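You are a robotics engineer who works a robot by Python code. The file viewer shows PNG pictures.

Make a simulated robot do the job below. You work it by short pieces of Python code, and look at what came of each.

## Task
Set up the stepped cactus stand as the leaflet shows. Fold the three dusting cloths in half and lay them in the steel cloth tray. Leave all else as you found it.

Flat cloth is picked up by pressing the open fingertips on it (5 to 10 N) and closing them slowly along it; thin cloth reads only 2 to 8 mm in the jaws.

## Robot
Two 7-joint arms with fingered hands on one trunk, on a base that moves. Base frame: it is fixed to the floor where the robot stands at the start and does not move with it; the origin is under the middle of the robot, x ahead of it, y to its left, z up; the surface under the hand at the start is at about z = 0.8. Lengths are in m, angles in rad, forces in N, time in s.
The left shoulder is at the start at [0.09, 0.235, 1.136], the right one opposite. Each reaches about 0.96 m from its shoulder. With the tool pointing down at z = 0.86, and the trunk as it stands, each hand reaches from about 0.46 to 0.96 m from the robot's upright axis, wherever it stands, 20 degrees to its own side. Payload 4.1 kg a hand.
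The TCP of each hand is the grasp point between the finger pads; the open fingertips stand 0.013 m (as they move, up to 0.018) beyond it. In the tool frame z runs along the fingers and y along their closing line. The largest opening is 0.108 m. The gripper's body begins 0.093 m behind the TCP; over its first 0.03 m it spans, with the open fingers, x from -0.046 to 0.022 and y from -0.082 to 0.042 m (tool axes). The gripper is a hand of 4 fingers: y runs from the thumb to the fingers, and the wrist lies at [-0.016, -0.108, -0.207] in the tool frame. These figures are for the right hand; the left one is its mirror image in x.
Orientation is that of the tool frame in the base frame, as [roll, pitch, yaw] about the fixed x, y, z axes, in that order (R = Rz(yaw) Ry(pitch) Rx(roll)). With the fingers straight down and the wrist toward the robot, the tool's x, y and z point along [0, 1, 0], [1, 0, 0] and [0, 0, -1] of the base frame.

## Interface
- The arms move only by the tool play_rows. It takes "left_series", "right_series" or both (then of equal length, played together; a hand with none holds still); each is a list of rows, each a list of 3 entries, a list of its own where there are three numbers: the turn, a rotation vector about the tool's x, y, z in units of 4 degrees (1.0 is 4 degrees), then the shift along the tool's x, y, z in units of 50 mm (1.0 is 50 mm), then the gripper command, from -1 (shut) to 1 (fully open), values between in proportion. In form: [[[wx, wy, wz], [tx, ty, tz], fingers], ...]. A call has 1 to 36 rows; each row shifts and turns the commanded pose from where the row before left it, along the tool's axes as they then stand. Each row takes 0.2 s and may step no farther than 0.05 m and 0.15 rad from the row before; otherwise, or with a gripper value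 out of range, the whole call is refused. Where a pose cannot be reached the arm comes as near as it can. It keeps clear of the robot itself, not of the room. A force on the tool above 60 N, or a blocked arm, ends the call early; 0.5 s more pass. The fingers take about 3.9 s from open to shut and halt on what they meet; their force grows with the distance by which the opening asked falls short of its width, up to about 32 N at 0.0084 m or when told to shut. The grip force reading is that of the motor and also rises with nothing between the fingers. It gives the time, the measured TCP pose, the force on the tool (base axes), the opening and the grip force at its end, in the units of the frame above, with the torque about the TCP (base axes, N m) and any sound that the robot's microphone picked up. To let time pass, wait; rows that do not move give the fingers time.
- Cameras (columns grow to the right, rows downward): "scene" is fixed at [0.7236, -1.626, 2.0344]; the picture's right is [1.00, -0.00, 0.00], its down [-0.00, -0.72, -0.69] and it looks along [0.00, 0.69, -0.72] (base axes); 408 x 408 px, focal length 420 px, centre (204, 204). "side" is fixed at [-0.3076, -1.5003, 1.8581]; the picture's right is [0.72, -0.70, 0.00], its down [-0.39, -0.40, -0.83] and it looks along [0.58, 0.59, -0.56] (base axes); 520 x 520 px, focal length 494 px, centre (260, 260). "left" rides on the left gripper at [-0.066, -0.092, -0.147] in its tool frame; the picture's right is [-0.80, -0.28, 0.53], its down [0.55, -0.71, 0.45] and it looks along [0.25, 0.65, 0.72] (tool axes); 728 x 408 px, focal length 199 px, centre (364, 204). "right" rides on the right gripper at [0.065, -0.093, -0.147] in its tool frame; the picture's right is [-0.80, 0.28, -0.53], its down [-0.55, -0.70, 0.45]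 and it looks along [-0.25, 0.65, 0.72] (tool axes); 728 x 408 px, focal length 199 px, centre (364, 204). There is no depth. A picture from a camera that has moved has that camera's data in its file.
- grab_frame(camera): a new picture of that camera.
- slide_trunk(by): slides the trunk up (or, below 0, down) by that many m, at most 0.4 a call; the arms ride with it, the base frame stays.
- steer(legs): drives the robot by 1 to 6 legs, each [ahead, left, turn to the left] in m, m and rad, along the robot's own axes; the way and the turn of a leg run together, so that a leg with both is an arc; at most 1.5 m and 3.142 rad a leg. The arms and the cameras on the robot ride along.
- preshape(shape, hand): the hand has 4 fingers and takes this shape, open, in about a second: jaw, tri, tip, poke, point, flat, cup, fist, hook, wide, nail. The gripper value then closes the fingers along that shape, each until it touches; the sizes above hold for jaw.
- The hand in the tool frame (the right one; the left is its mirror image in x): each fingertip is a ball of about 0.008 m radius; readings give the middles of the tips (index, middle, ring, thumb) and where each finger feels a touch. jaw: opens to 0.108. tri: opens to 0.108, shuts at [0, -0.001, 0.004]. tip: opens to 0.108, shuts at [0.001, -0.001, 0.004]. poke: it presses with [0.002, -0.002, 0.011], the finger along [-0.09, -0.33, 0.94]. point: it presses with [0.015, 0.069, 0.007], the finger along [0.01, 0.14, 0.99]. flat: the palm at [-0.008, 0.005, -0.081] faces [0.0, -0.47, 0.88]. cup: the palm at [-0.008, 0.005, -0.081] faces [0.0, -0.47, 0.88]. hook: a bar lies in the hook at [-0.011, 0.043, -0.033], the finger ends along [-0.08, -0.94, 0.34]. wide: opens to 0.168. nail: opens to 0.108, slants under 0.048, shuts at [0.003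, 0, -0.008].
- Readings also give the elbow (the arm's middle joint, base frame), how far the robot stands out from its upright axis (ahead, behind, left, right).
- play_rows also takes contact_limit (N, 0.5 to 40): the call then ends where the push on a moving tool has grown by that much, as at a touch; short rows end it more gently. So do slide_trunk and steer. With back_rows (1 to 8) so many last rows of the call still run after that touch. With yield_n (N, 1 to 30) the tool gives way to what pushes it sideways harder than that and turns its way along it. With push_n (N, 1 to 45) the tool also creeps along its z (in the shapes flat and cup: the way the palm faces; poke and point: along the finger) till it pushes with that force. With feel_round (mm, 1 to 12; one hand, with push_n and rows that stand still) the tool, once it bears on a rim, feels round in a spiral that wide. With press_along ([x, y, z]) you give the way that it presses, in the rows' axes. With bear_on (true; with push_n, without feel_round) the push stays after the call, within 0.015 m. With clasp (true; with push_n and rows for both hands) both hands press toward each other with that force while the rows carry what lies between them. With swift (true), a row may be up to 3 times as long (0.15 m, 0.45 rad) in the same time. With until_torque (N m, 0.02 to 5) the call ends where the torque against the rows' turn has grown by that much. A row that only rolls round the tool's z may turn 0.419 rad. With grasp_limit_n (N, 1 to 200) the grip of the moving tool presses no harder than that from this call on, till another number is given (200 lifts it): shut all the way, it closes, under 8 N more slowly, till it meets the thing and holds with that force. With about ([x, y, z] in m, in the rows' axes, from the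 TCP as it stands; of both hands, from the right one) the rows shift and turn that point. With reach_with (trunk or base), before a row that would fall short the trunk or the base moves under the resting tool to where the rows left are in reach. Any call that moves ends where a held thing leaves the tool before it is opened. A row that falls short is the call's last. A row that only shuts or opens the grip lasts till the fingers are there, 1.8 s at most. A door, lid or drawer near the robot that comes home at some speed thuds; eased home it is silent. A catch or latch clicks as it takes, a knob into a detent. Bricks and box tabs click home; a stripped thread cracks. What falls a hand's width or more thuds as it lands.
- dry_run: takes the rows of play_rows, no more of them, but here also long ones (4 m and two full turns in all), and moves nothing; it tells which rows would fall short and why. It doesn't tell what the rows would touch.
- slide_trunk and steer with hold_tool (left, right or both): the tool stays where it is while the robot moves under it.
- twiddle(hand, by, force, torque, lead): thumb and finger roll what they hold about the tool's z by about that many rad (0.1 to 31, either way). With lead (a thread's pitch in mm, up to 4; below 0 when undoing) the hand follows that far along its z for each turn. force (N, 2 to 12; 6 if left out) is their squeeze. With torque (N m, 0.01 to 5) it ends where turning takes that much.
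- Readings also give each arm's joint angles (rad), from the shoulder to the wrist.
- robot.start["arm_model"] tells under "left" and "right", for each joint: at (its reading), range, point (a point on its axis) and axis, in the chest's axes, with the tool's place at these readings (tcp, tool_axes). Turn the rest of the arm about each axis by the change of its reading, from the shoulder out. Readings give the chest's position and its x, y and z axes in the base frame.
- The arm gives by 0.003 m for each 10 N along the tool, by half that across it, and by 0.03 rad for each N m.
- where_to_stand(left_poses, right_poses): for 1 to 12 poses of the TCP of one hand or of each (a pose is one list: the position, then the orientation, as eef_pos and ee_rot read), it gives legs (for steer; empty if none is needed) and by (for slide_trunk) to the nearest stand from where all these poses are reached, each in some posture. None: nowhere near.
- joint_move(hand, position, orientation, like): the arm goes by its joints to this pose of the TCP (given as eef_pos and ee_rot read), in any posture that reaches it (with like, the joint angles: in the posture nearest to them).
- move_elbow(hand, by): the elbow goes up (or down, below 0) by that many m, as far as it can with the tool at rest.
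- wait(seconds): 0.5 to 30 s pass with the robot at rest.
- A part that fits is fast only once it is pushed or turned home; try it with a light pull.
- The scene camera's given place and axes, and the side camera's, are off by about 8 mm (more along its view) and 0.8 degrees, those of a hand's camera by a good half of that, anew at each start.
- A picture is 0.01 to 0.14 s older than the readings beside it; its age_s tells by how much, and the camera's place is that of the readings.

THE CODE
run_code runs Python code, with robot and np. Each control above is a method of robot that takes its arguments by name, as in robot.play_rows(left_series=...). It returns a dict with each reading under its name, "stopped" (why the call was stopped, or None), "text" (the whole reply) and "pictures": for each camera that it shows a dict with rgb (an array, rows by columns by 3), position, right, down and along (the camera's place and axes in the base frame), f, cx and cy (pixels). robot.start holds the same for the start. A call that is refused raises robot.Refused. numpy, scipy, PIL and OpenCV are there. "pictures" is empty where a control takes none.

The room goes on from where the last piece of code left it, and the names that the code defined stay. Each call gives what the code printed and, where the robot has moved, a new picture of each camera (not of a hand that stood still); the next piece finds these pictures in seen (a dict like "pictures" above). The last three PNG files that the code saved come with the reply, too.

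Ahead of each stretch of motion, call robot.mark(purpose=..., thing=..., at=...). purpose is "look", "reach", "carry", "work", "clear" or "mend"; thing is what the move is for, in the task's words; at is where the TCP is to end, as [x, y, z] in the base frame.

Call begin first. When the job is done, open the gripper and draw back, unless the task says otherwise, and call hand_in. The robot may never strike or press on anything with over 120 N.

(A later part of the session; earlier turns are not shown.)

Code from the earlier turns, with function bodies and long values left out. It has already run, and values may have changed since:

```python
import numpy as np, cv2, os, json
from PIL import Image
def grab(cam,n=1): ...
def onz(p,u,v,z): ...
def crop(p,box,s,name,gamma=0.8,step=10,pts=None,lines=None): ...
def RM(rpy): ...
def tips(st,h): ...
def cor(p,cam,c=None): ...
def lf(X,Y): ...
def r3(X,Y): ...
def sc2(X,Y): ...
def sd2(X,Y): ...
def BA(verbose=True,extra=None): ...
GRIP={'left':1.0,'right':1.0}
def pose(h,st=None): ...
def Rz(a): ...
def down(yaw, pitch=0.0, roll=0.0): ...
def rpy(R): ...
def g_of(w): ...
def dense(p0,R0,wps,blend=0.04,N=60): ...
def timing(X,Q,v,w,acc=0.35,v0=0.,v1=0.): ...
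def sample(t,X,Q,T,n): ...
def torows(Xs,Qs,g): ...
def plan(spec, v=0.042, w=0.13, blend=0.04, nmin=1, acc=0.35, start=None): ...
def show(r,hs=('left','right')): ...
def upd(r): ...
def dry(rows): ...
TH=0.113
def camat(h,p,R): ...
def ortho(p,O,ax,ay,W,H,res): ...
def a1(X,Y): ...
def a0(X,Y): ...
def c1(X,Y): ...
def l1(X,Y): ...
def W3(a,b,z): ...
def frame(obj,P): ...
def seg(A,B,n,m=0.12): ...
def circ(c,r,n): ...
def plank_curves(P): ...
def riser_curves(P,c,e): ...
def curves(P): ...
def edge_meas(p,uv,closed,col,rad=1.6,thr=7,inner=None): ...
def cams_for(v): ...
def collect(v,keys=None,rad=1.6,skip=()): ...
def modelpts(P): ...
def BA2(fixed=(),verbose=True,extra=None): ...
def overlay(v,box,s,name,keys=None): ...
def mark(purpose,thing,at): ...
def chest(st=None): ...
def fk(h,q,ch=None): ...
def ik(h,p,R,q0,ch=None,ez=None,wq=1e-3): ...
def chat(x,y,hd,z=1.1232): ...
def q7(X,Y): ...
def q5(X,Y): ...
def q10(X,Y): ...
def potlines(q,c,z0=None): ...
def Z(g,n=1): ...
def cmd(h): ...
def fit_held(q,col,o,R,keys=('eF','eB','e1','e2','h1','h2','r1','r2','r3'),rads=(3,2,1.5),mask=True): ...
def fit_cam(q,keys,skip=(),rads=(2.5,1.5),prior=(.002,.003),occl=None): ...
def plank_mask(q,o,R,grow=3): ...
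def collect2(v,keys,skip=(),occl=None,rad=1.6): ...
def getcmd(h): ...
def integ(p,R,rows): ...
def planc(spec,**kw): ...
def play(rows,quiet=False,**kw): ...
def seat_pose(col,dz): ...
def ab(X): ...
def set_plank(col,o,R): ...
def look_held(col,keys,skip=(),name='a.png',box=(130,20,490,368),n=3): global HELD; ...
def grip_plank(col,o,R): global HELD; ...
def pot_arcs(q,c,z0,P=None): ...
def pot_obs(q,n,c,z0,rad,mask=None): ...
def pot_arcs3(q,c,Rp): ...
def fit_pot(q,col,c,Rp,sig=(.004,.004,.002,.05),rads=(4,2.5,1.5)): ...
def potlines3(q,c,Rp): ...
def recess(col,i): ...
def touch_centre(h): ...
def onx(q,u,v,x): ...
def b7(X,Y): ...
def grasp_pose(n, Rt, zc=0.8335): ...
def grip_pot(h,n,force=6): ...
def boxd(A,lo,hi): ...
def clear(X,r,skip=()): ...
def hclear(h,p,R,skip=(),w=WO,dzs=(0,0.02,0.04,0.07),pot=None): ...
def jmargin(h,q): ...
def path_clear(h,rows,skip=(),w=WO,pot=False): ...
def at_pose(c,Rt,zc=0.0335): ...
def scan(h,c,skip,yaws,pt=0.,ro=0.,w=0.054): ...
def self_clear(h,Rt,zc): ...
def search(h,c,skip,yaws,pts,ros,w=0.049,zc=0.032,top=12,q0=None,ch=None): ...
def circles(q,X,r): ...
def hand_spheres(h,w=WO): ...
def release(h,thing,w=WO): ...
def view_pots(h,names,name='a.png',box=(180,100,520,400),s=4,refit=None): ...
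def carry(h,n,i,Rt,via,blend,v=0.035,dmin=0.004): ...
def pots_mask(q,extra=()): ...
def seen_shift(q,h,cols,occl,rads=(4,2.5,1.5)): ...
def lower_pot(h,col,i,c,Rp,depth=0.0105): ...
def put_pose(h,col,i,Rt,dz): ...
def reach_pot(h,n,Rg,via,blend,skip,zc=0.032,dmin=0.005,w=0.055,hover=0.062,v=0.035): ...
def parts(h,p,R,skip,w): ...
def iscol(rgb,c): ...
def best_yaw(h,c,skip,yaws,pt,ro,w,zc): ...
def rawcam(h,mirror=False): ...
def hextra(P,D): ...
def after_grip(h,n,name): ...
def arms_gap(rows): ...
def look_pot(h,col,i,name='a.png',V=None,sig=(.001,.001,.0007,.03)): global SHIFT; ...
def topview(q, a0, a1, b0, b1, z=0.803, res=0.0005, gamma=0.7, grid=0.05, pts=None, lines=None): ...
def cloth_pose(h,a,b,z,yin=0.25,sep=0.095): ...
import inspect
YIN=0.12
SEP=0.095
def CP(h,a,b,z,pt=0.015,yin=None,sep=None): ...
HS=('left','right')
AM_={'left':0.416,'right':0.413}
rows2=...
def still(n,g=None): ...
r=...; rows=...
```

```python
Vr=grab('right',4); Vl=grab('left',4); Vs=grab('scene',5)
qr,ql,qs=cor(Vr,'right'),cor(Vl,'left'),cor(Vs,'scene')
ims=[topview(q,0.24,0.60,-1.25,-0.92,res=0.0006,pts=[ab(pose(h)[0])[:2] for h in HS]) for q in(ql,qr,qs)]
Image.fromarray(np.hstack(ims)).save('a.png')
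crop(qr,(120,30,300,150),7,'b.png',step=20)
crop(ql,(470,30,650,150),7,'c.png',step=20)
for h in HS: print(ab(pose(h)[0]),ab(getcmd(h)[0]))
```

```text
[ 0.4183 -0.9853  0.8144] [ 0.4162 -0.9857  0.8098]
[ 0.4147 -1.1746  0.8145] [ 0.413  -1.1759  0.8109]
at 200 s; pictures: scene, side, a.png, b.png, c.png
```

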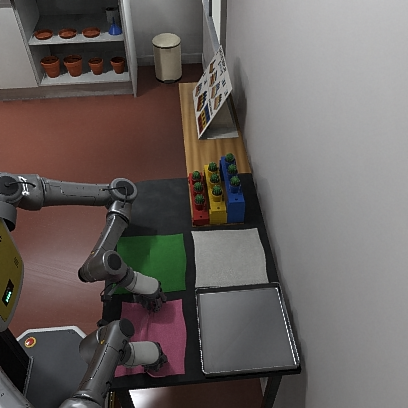

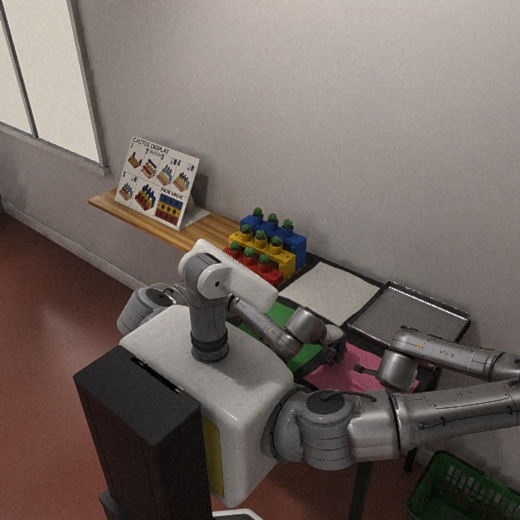

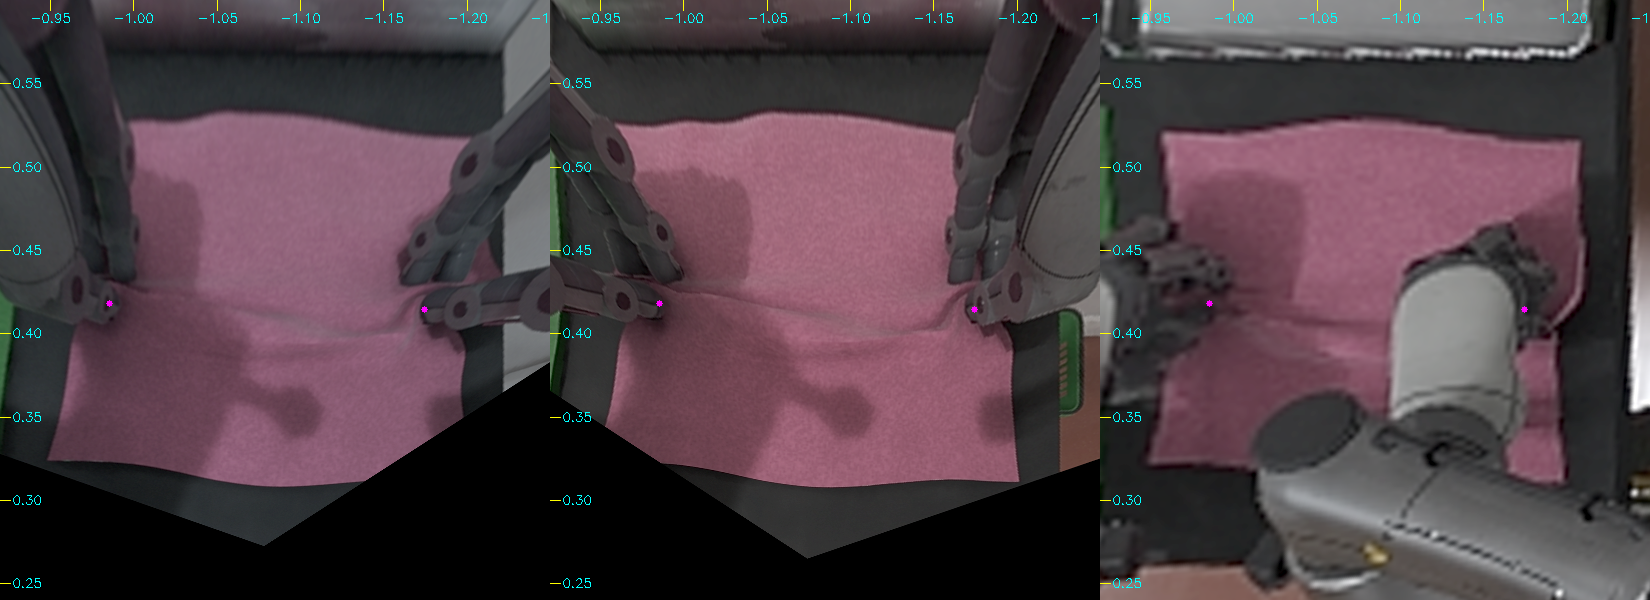

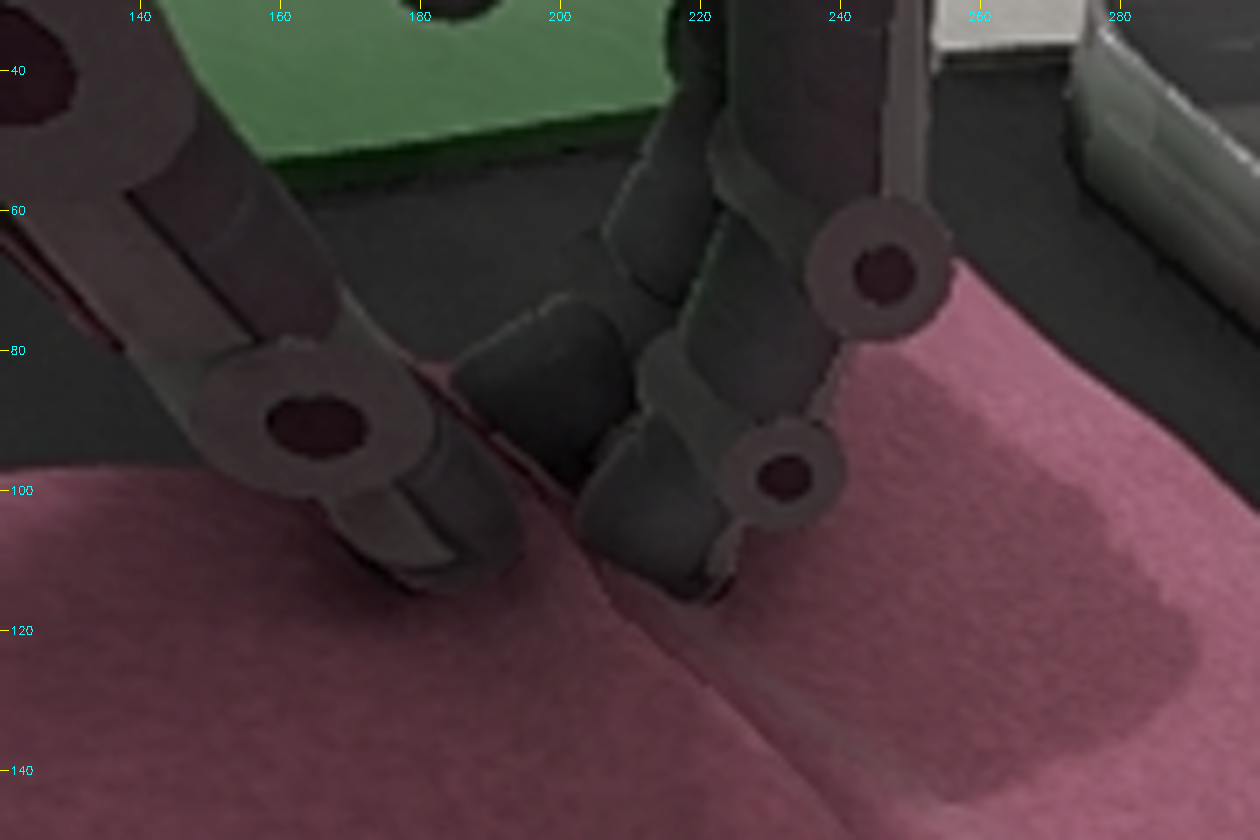

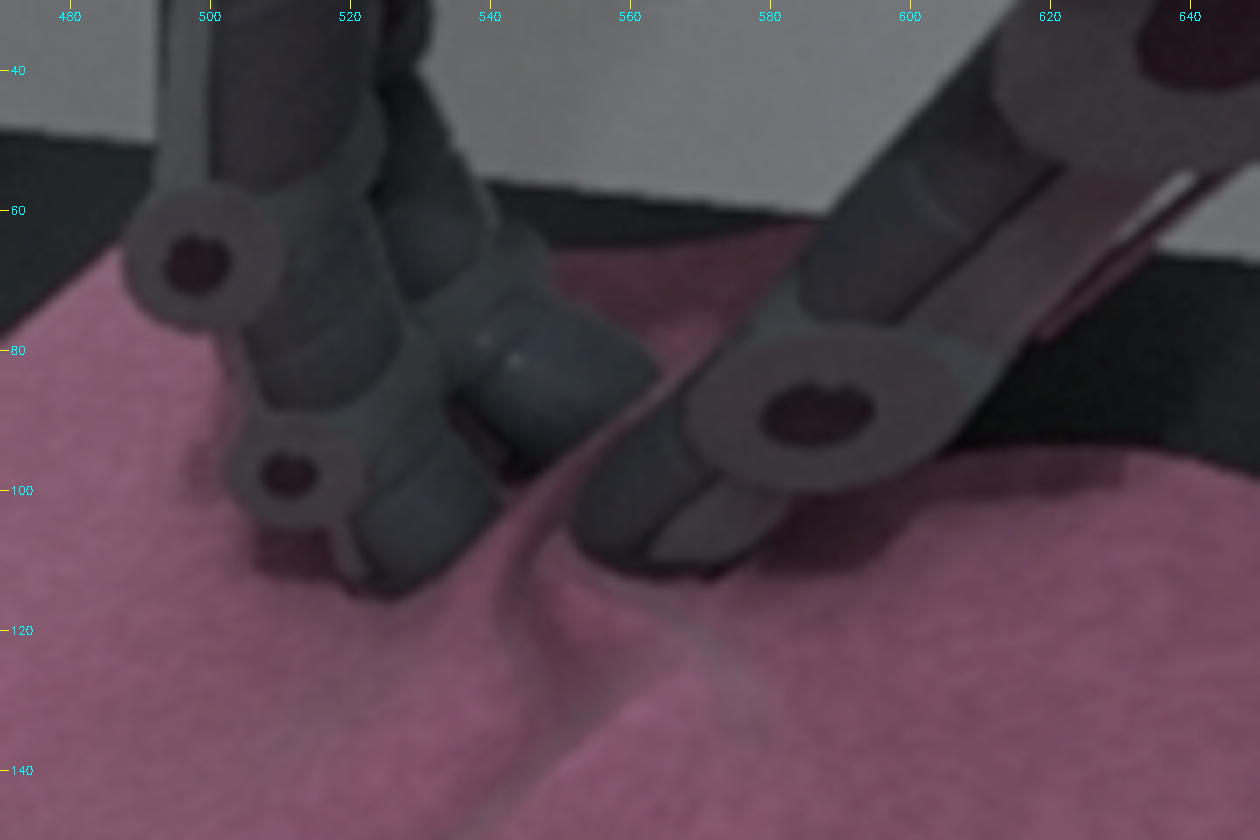

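```python
mark('work','pink dusting cloth',CP('right',0.44,-1.081,0.96)[0])
rows=planc({h:[CP(h,AM_[h],-1.081,0.90),CP(h,0.44,-1.081,0.96)] for h in HS},v=0.02,blend=0.03,acc=0.2)
print(len(rows['left_series']))
r=play(rows)
Vr=grab('right',2); Vl=grab('left',2); Vs=grab('scene',3); Vd=grab('side',3)
crop(cor(Vs,'scene'),(90,250,230,390),6,'a.png',step=20)
crop(cor(Vd,'side'),(280,270,450,440),5,'b.png',step=20)
```

```text
12
t 202.7 stopped: None
  left [ 0.5487 -0.9302  0.9604] [3.128 0.002 1.564] F [1.5, 0.1, -2.0] T [-0.24, -0.01, -0.28] w 0.0048 gf 20.3
  right [ 0.5701 -1.1183  0.9602] [3.128 0.    1.805] F [0.3, 1.3, -1.6] T [0.13, 0.04, -0.2] w 0.0081 gf 19.9
   > left joints allow a turn about the tool's z of: [4.538, -1.222]
   > right joints allow a turn about the tool's z of: [5.411, -0.524]
at 203 s; pictures: scene, right, left, side, a.png, b.png
```

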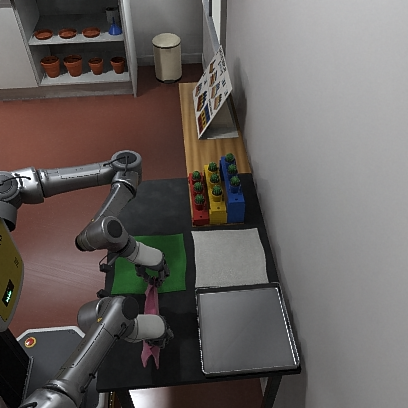

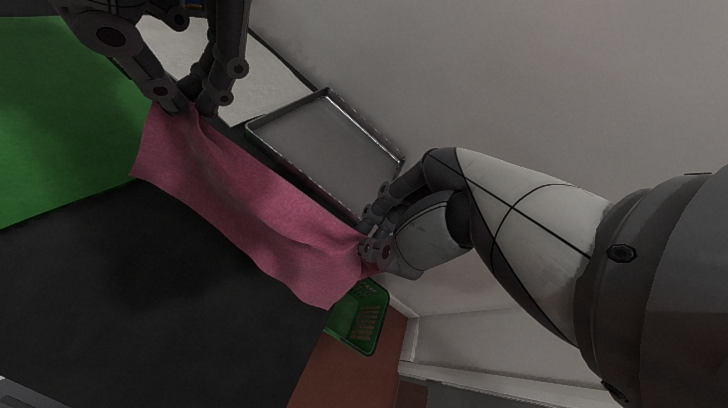

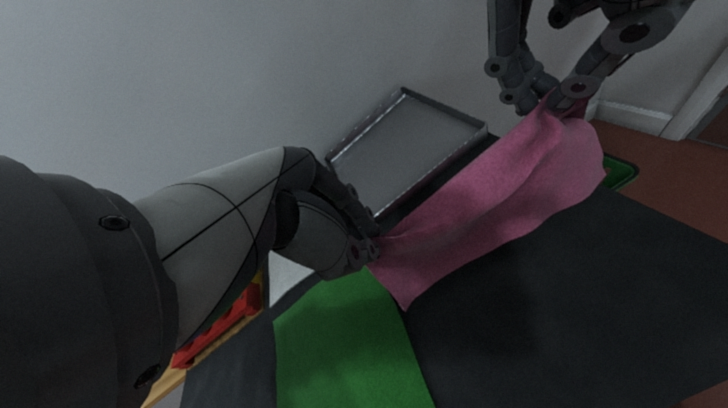

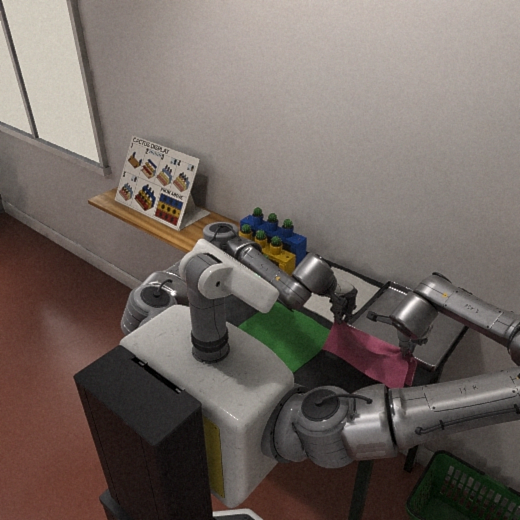

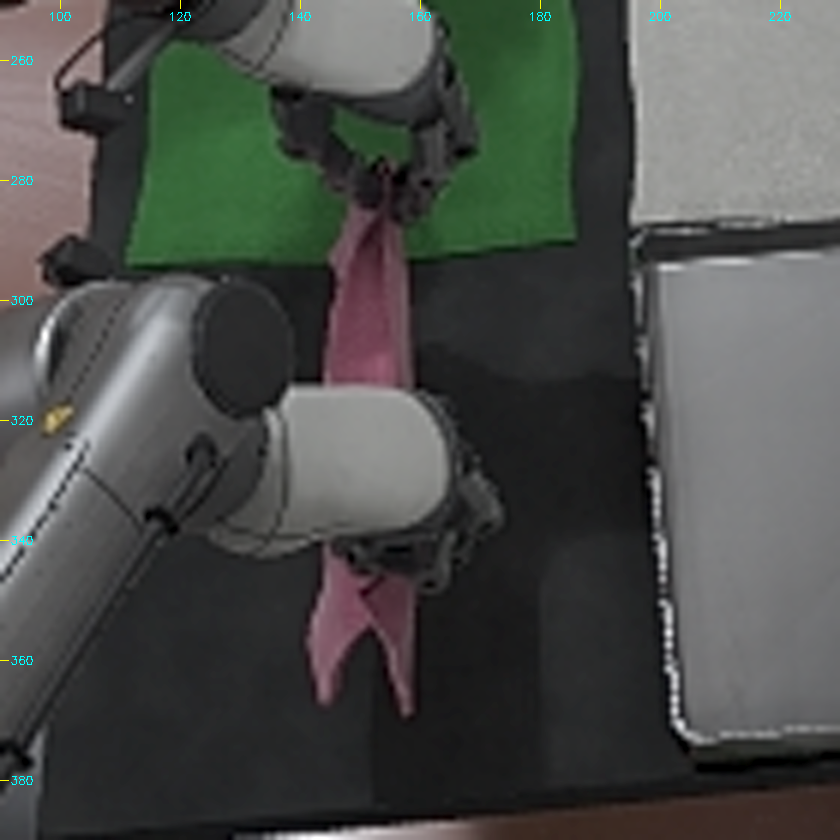

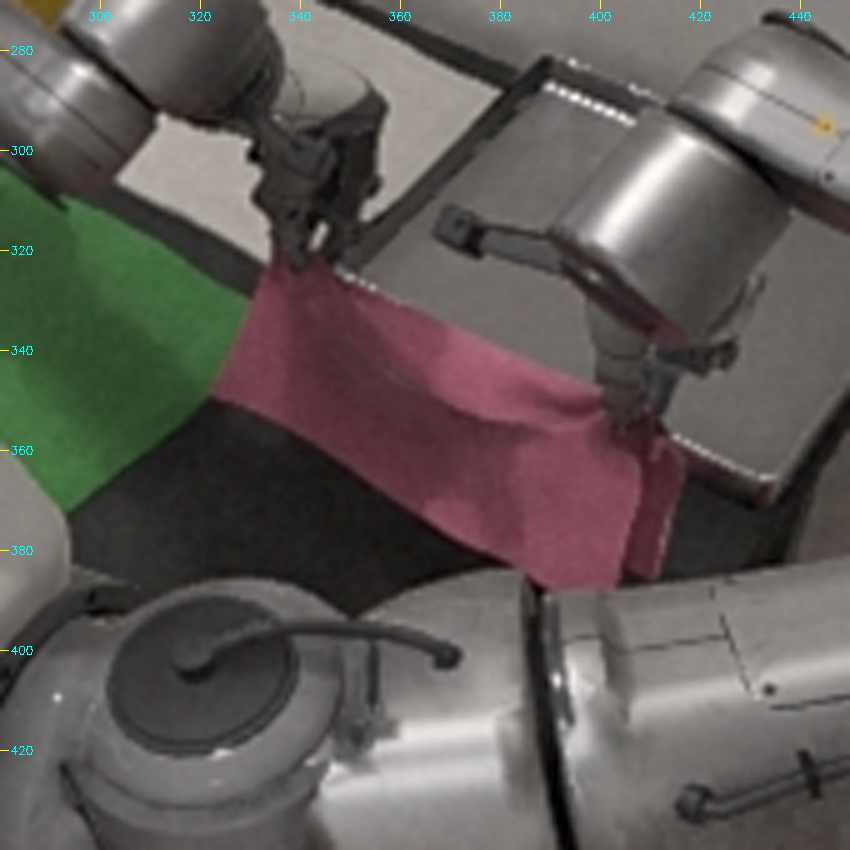

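```python
qr,ql,qs,qd=cor(Vr,'right'),cor(Vl,'left'),cor(Vs,'scene'),cor(Vd,'side')
def T3(*obs):
    A=np.zeros((3,3)); b=np.zeros(3); L=[]
    for q,u,v in obs:
        o=np.array(q['position']); d=onz(q,u,v,0.5)-o; d/=np.linalg.norm(d); P=np.eye(3)-np.outer(d,d); A+=P; b+=P@o; L.append((P,o))
    X=np.linalg.solve(A,b); return ab(X),[round(float(np.linalg.norm(P@(X-o))),4) for P,o in L]
print('near-left',T3((qr,129,174),(ql,404,311),(qd,322.5,349)))
print('near-right',T3((qr,327,310),(ql,607,174),(qs,144,368)))
print('far-right',T3((qs,158,369.5),(qd,411,385.5)))
crop(qr,(100,60,420,330),4,'a.png',step=20)
crop(ql,(340,60,660,330),4,'b.png',step=20)
```

```text
near-left (array([ 0.404 , -0.9565,  0.8587]), [0.0008, 0.0012, 0.0015])
near-right (array([ 0.402 , -1.202 ,  0.8575]), [0.0008, 0.0007, 0.0003])
far-right (array([ 0.441 , -1.2077,  0.8535]), [0.0009, 0.0009])
at 203 s; pictures: a.png, b.png
```

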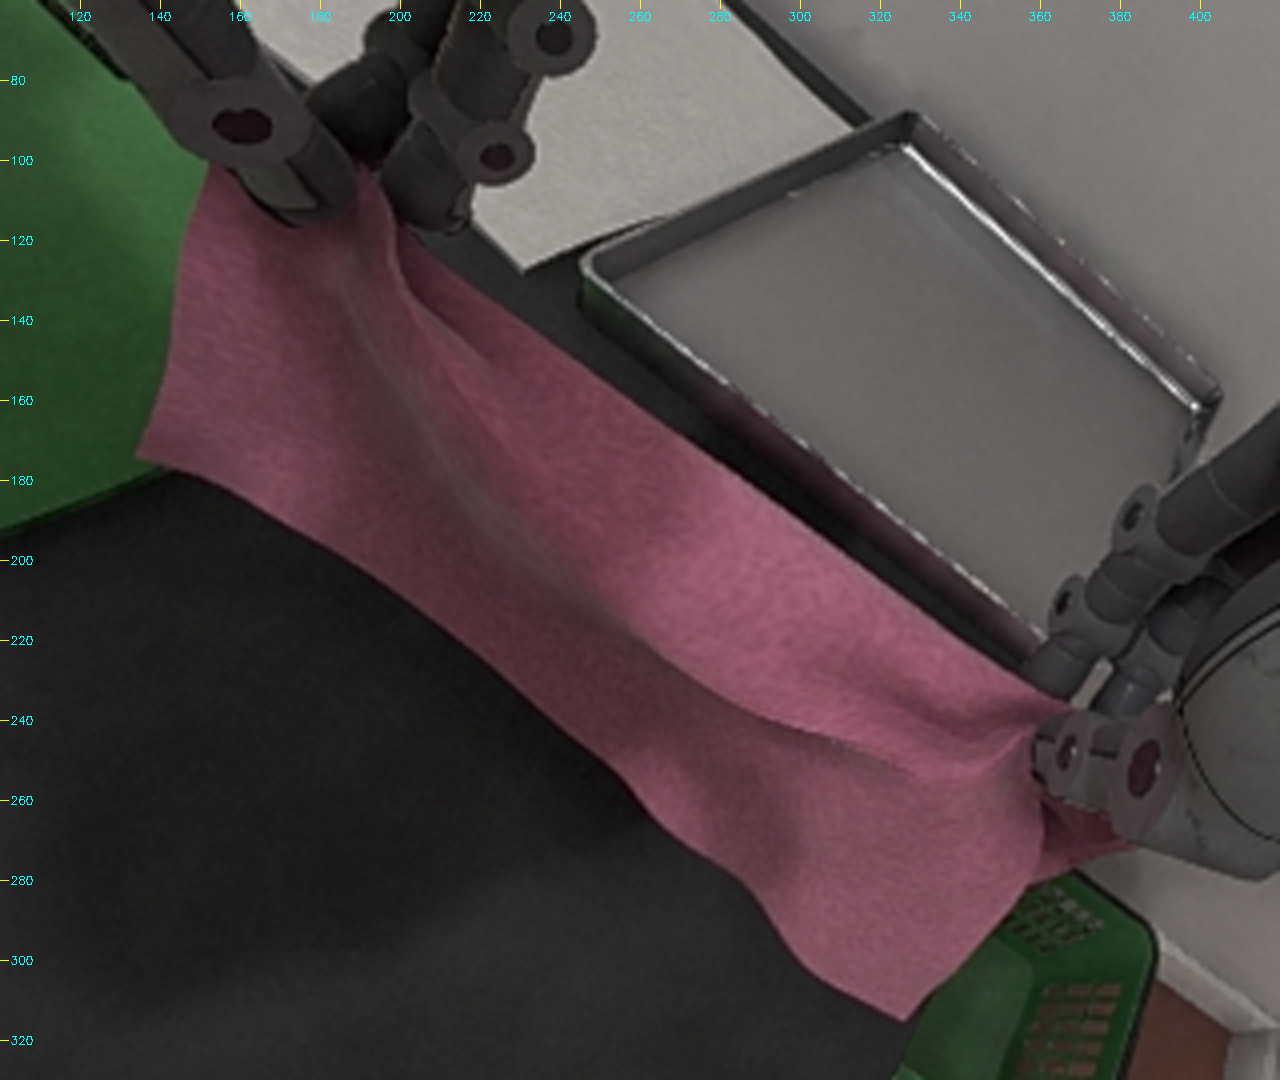

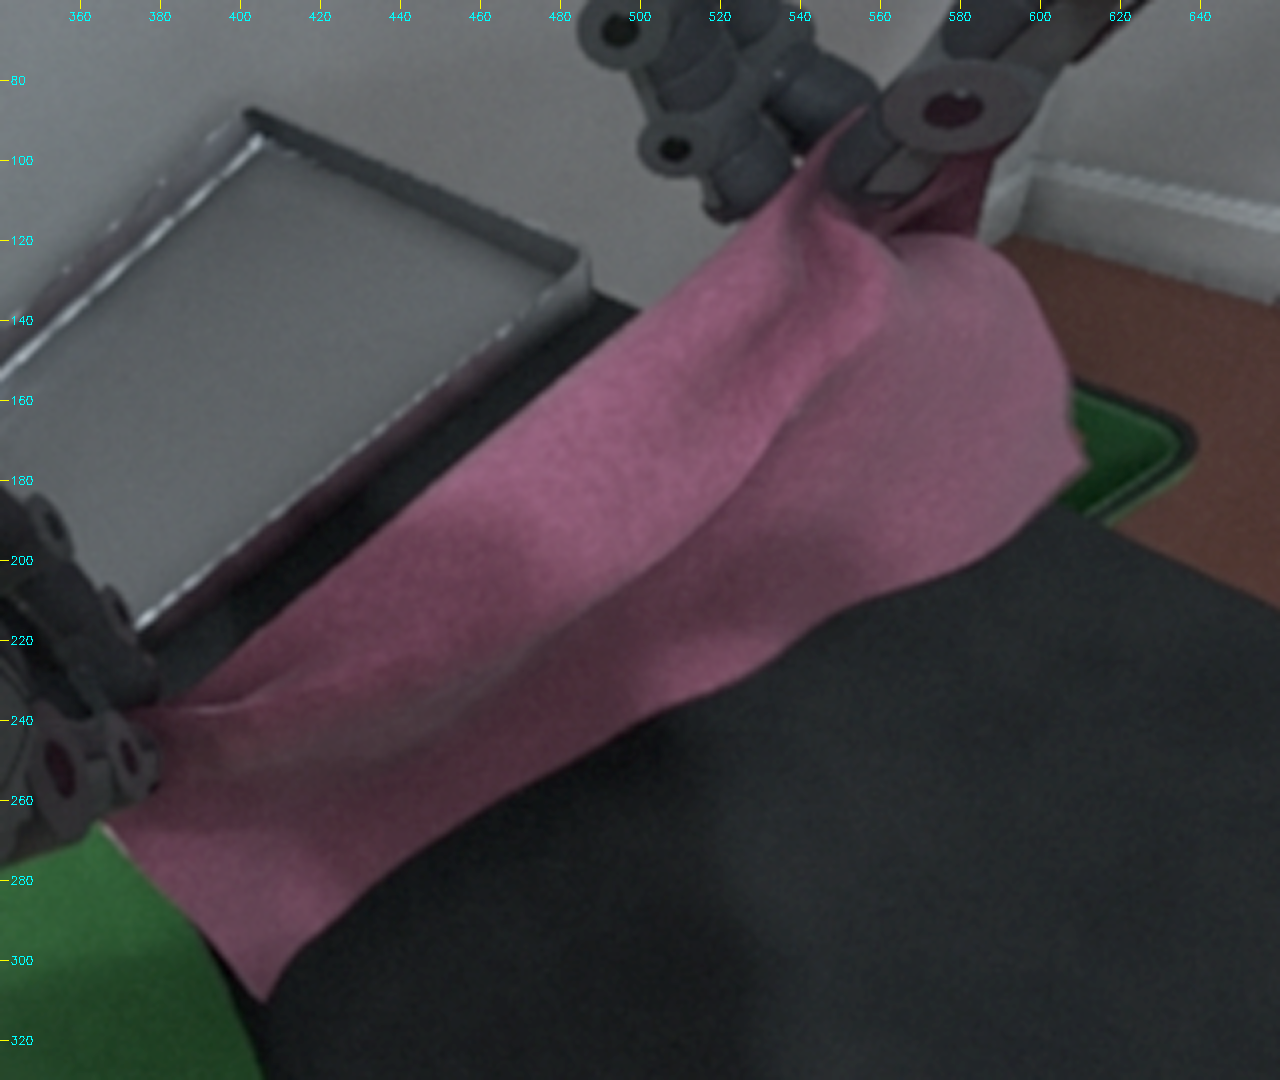

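```python
X=T3((qr,405.5,158.8),(ql,401.5,87)); print('far-right rim',X); zr=0.828
for zr in (0.825,0.83):
    print(zr,'FL',ab(onz(qr,328,88.3,zr)),'NL',ab(onz(qr,245.5,124.5,zr)),'FR',ab(onz(qr,405.5,158.8,zr)),ab(onz(ql,401.5,87,zr)),'NR',ab(onz(ql,486.3,123.3,zr)))
for w in(0.008,0.025):
  S=hand_spheres('right',w)
  for pt in(0,0.1,0.2,0.5):
    p,R=CP('right',0.79,-1.081,0.82,pt); Xs=np.array([ab(x) for x in p+S[:,:3]@R.T])
    low=Xs[:,2]-S[:,3]<0.832
    print(w,pt,'max a',(Xs[:,0]+S[:,3]).max().round(3),'min z',(Xs[:,2]-S[:,3]).min().round(3),'low parts a',(Xs[low,0]-S[low,3]).min().round(3),(Xs[low,0]+S[low,3]).max().round(3),'b',(Xs[low,1]-S[low,3]).min().round(3))
BT=-1.081
rows=planc({h:[CP(h,0.60,BT,0.97),CP(h,0.64,BT,0.928,0.03),CP(h,0.70,BT,0.885,0.06),CP(h,0.765,BT,0.835,0.1),CP(h,0.792,BT,0.823,0.1)] for h in HS},v=0.02,blend=0.03,acc=0.15)
print(len(rows['left_series'])); arms_gap(rows); dry(rows)
for h in HS: path_clear(h,rows,w=0.008)
```

```text
far-right rim (array([ 0.8486, -1.2208,  0.8266]), [0.0012, 0.0012])
0.825 FL [ 0.8504 -0.9417  0.825 ] NL [ 0.5751 -0.9379  0.825 ] FR [ 0.8492 -1.221   0.825 ] [ 0.854  -1.2226  0.825 ] NR [ 0.5749 -1.223   0.825 ]
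0.83 FL [ 0.8412 -0.9449  0.83  ] NL [ 0.5709 -0.9411  0.83  ] FR [ 0.84   -1.2192  0.83  ] [ 0.8449 -1.2193  0.83  ] NR [ 0.5707 -1.2197  0.83  ]
0.008 0 max a 0.852 min z 0.807 low parts a 0.751 0.836 b -1.193
0.008 0.1 max a 0.849 min z 0.807 low parts a 0.749 0.834 b -1.193
0.008 0.2 max a 0.844 min z 0.806 low parts a 0.743 0.828 b -1.194
0.008 0.5 max a 0.829 min z 0.803 low parts a 0.732 0.82 b -1.196
0.025 0 max a 0.854 min z 0.807 low parts a 0.745 0.841 b -1.194
0.025 0.1 max a 0.85 min z 0.806 low parts a 0.743 0.839 b -1.194
0.025 0.2 max a 0.846 min z 0.804 low parts a 0.738 0.834 b -1.195
0.025 0.5 max a 0.831 min z 0.799 low parts a 0.723 0.825 b -1.197
25
arm centre-line gap 0.19 {'left': array([ 1.35,  0.22, -1.32,  0.74,  0.84, -0.84,  0.94]), 'right': array([ 1.36,  0.61, -1.47,  0.62, -1.58,  0.61, -2.92])}
25 rows: every row is in reach
left fingertips at the last pose, as now bent (base frame): [[0.91, -0.9, 0.819], [0.909, -0.882, 0.82], [0.888, -0.863, 0.893], [0.893, -0.892, 0.82]]
right fingertips at the last pose, as now bent (base frame): [[0.93, -1.066, 0.82], [0.933, -1.085, 0.82], [0.915, -1.108, 0.893], [0.914, -1.078, 0.821]]
path clearance (0.0102, 'top', 24)
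path clearance (0.0102, 'top', 24)
at 205 s; pictures: scene, side
```

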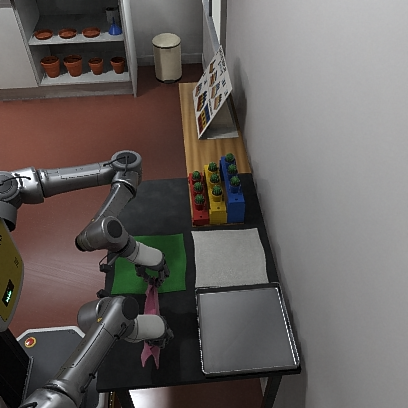

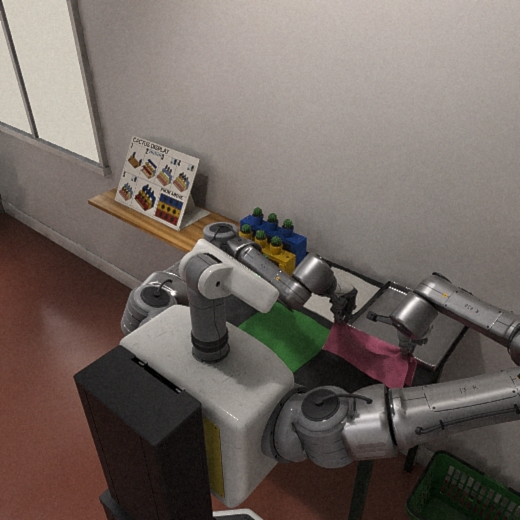

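```python
rows=planc({h:[CP(h,0.605,BT,0.968),CP(h,0.64,BT,0.928,0.05),CP(h,0.70,BT,0.885,0.09),CP(h,0.76,BT,0.836,0.15),CP(h,0.788,BT,0.824,0.15)] for h in HS},v=0.02,blend=0.03,acc=0.15)
assert 'every row' in dry(rows)['text']
mark('carry','pink dusting cloth',CP('right',0.788,BT,0.824)[0])
r=play(rows)
def look4(a0=0.54,a1=0.88,b0=-1.25,b1=-0.91,z=0.808,name='a.png',res=0.0006,n=3):
    global qr,ql,qs,qd
    qr,ql,qs,qd=[cor(grab(c_,n),c_) for c_ in('right','left','scene','side')]
    Image.fromarray(np.hstack([topview(q,a0,a1,b0,b1,z=z,res=res) for q in(ql,qr,qs)])).save(name)
look4()
```

```text
25 rows: every row is in reach
left fingertips at the last pose, as now bent (base frame): [[0.906, -0.9, 0.82], [0.905, -0.882, 0.821], [0.88, -0.864, 0.893], [0.889, -0.892, 0.821]]
right fingertips at the last pose, as now bent (base frame): [[0.926, -1.067, 0.821], [0.929, -1.086, 0.822], [0.908, -1.109, 0.893], [0.91, -1.079, 0.821]]
t 210.8 stopped: None
  left [ 0.8946 -0.8905  0.8247] [ 2.997 -0.002  1.561] F [-2.1, -1.6, 1.3] T [-0.1, -0.29, -0.01] w 0.0042 gf 20.2
  right [ 0.9156 -1.0794  0.8236] [2.997 0.    1.808] F [-0.8, 3.2, 2.3] T [-0.24, 0.0, -0.21] w 0.0075 gf 19.8
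   > left joints allow a turn about the tool's z of: [0.524, -0.524]
   > right joints allow a turn about the tool's z of: [1.222, 0.0]
at 211 s; pictures: scene, right, left, side, a.png
```

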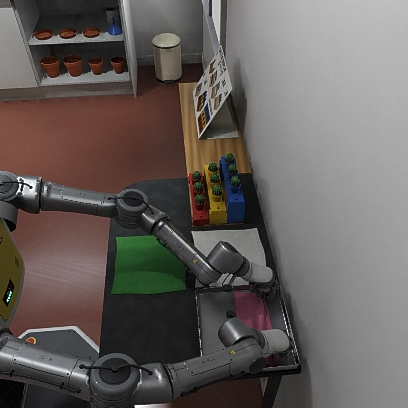

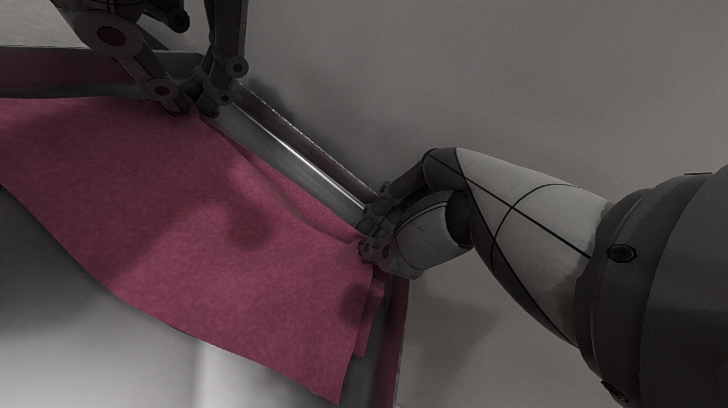

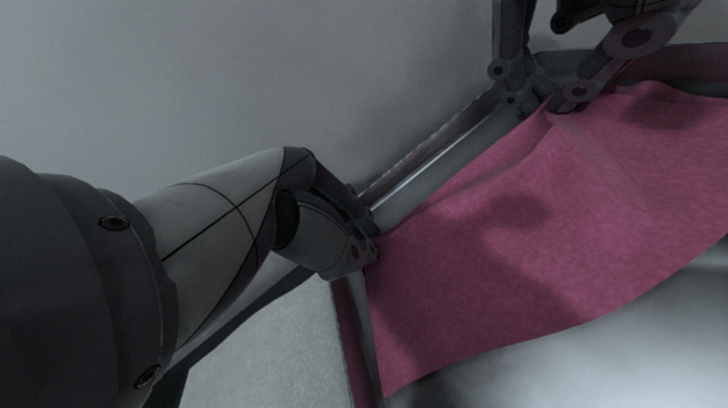

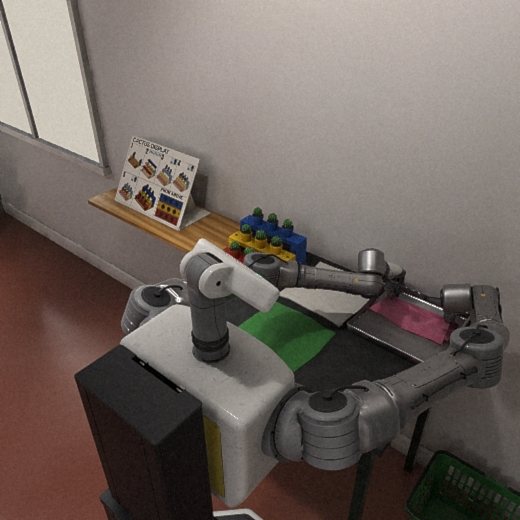

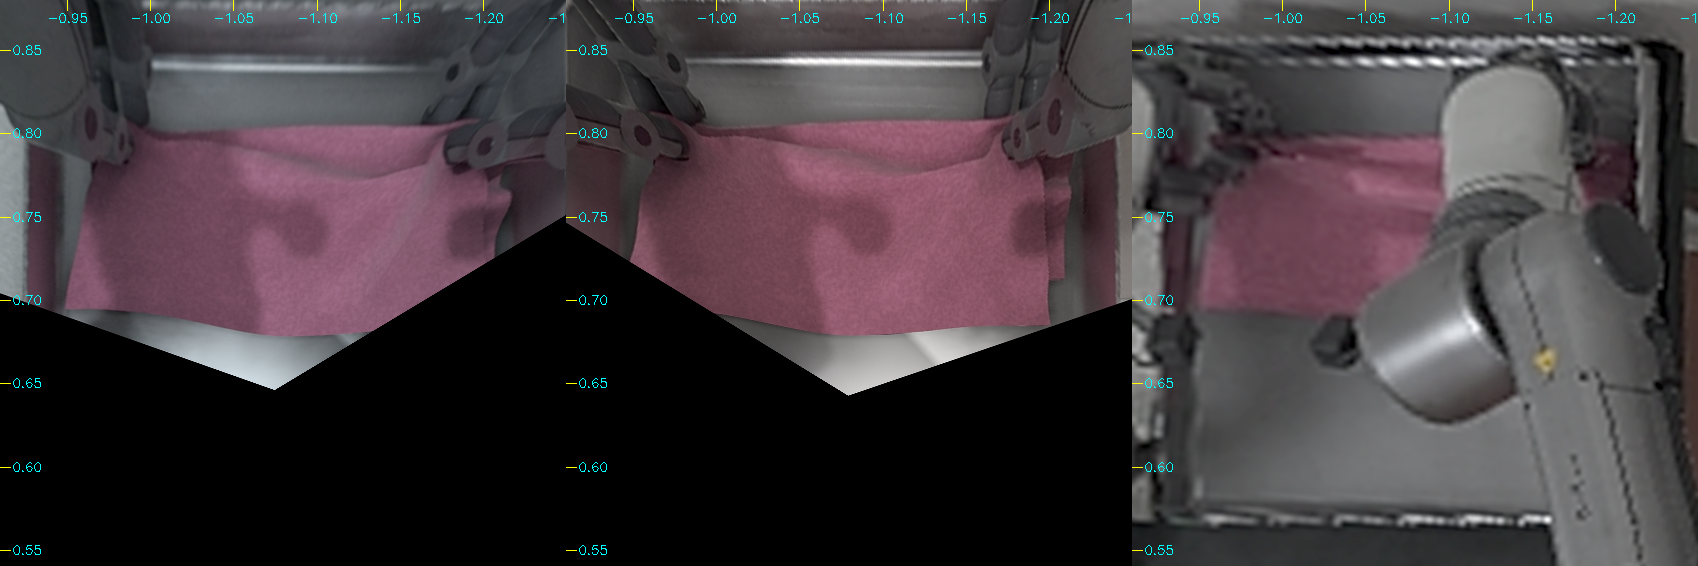

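```python
crop(qr,(290,200,440,408),6,'a.png',step=20,gamma=0.55)
crop(ql,(520,50,728,200),6,'b.png',step=20,gamma=0.55)
crop(ql,(320,220,470,408),6,'c.png',step=20,gamma=0.55)
print('under right',ab(onz(qr,365,358,0.804)),'top right',ab(onz(qr,338,406,0.808)),'top left',ab(onz(ql,383,399,0.808)))
```

```text
under right [ 0.7147 -1.2128  0.804 ] top right [ 0.6848 -1.2006  0.808 ] top left [ 0.6948 -0.9482  0.808 ]
at 211 s; pictures: a.png, b.png, c.png
```

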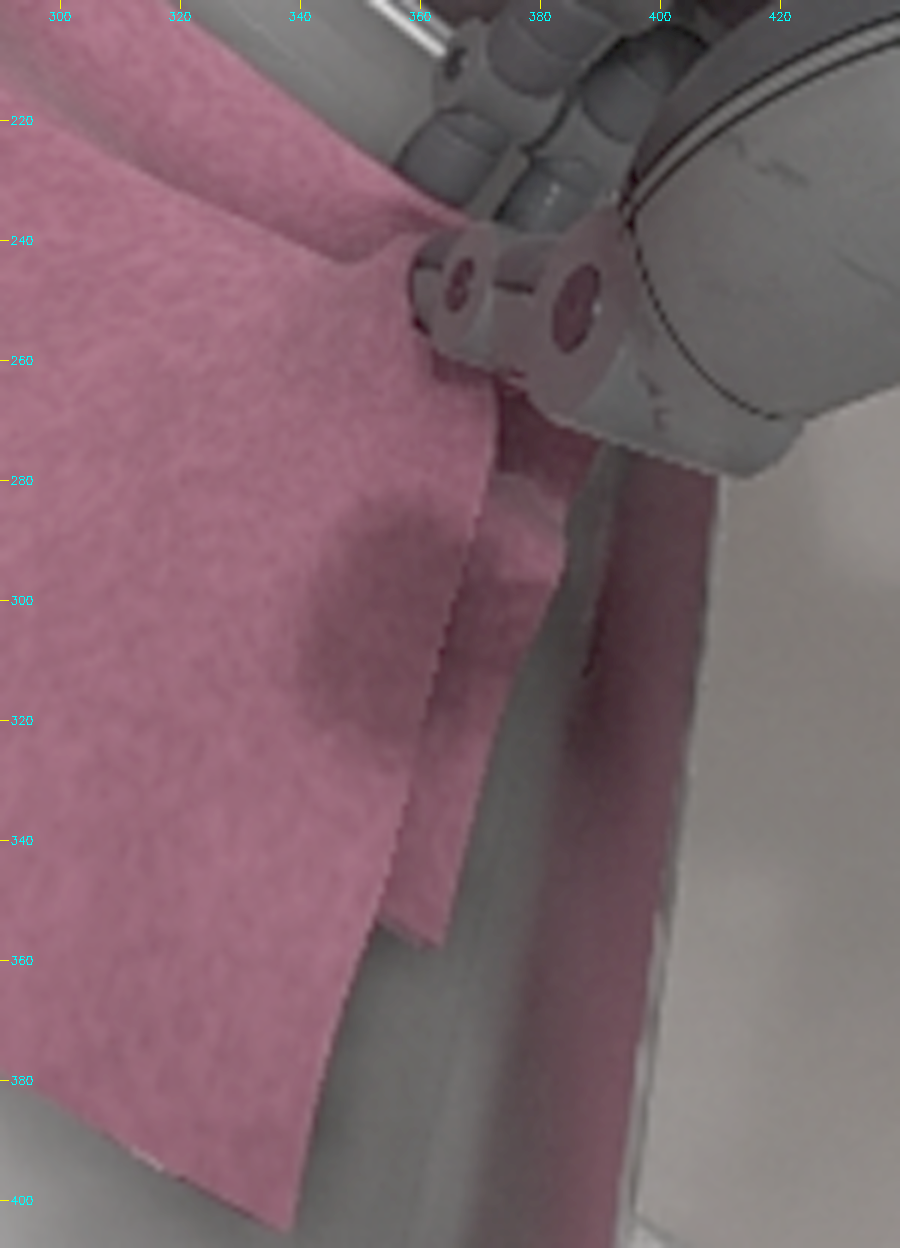

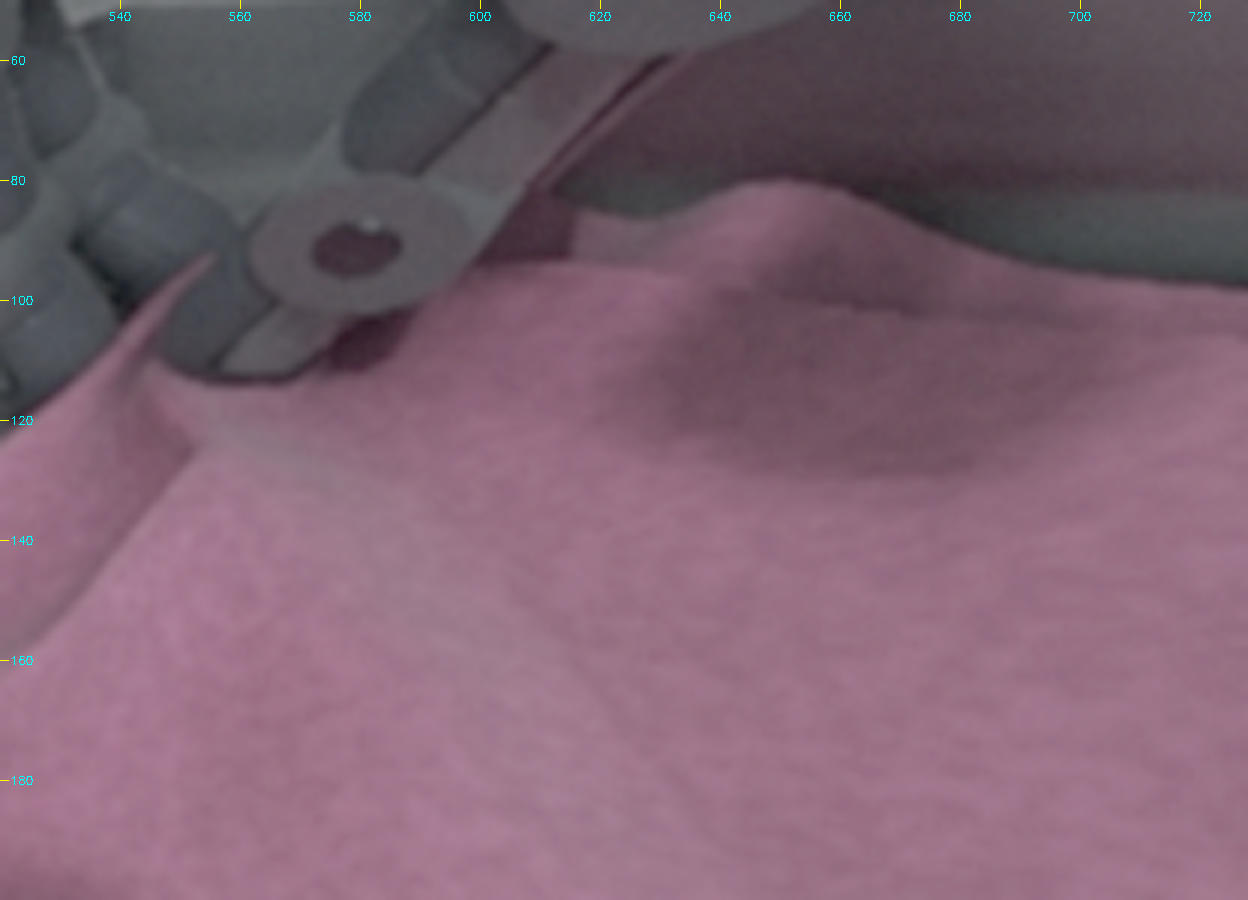

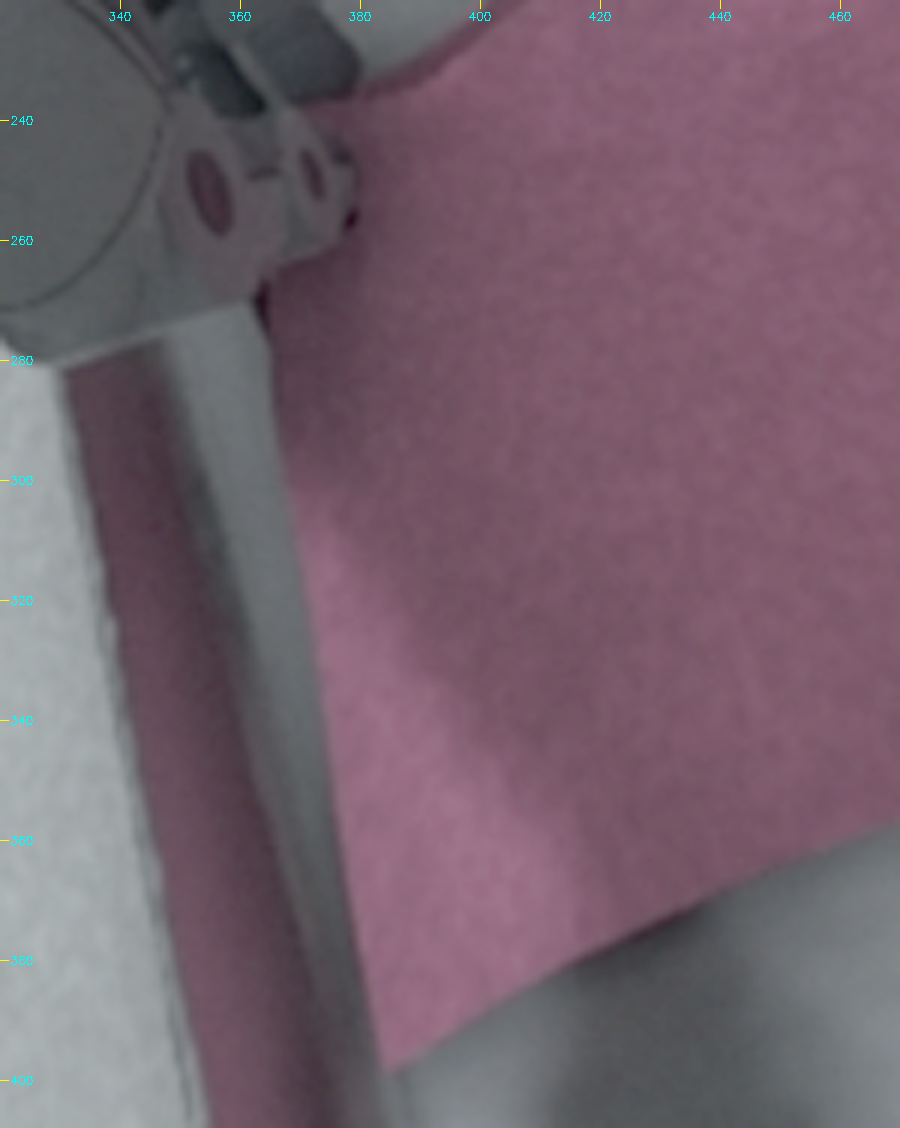

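```python
PT=0.65
up=[(0.785,0.86,0.3),(0.815,0.945,PT)]
lay=[(0.78,0.905,PT),(0.71,0.84,PT),(0.69,0.828,PT)]
rows=planc({h:[CP(h,a,BT,z,p_) for a,z,p_ in up] for h in HS},v=0.02,blend=0.03,acc=0.2,w=0.1)
rows2=planc({h:[CP(h,a,BT,z,p_) for a,z,p_ in up+lay] for h in HS},v=0.03,blend=0.005,acc=0.5,w=0.1)
print(len(rows['left_series'])); arms_gap(rows2); t=dry(rows2)['text']
for h in HS: path_clear(h,rows2,w=0.008)
if 'every row' in t:
    mark('mend','pink dusting cloth',CP('right',0.815,BT,0.945)[0])
    r=play(rows)
    Vd=grab('side',3); Vs=grab('scene',3)
    crop(cor(Vs,'scene'),(190,240,320,390),6,'a.png',step=20)
    crop(cor(Vd,'side'),(340,230,500,380),6,'b.png',step=20)
```

```text
10
arm centre-line gap 0.19 {'left': array([ 0.95,  0.45, -1.26,  1.46, -0.3 , -1.03,  1.62]), 'right': array([ 0.47,  0.39, -0.09,  1.6 , -2.86,  0.72, -2.97])}
13 rows: every row is in reach
left fingertips at the last pose, as now bent (base frame): [[0.809, -0.911, 0.831], [0.808, -0.893, 0.831], [0.751, -0.875, 0.882], [0.793, -0.904, 0.823]]
right fingertips at the last pose, as now bent (base frame): [[0.828, -1.078, 0.832], [0.832, -1.097, 0.832], [0.779, -1.128, 0.882], [0.815, -1.089, 0.824]]
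path clearance (0.0102, 'top', 12)
path clearance (0.0102, 'top', 12)
t 213.3 stopped: None
  left [ 0.9212 -0.8879  0.9446] [ 2.492 -0.003  1.563] F [-0.8, -1.1, -0.5] T [-0.01, -0.08, 0.13] w 0.0044 gf 19.9
  right [ 0.9434 -1.0764  0.9441] [ 2.494 -0.003  1.807] F [0.3, 2.0, -0.5] T [0.03, 0.05, -0.27] w 0.0064 gf 20.0
   > left joints allow a turn about the tool's z of: [1.396, -1.222]
   > right joints allow a turn about the tool's z of: [1.92, -1.396]
at 213 s; pictures: scene, right, left, side, a.png, b.png
```

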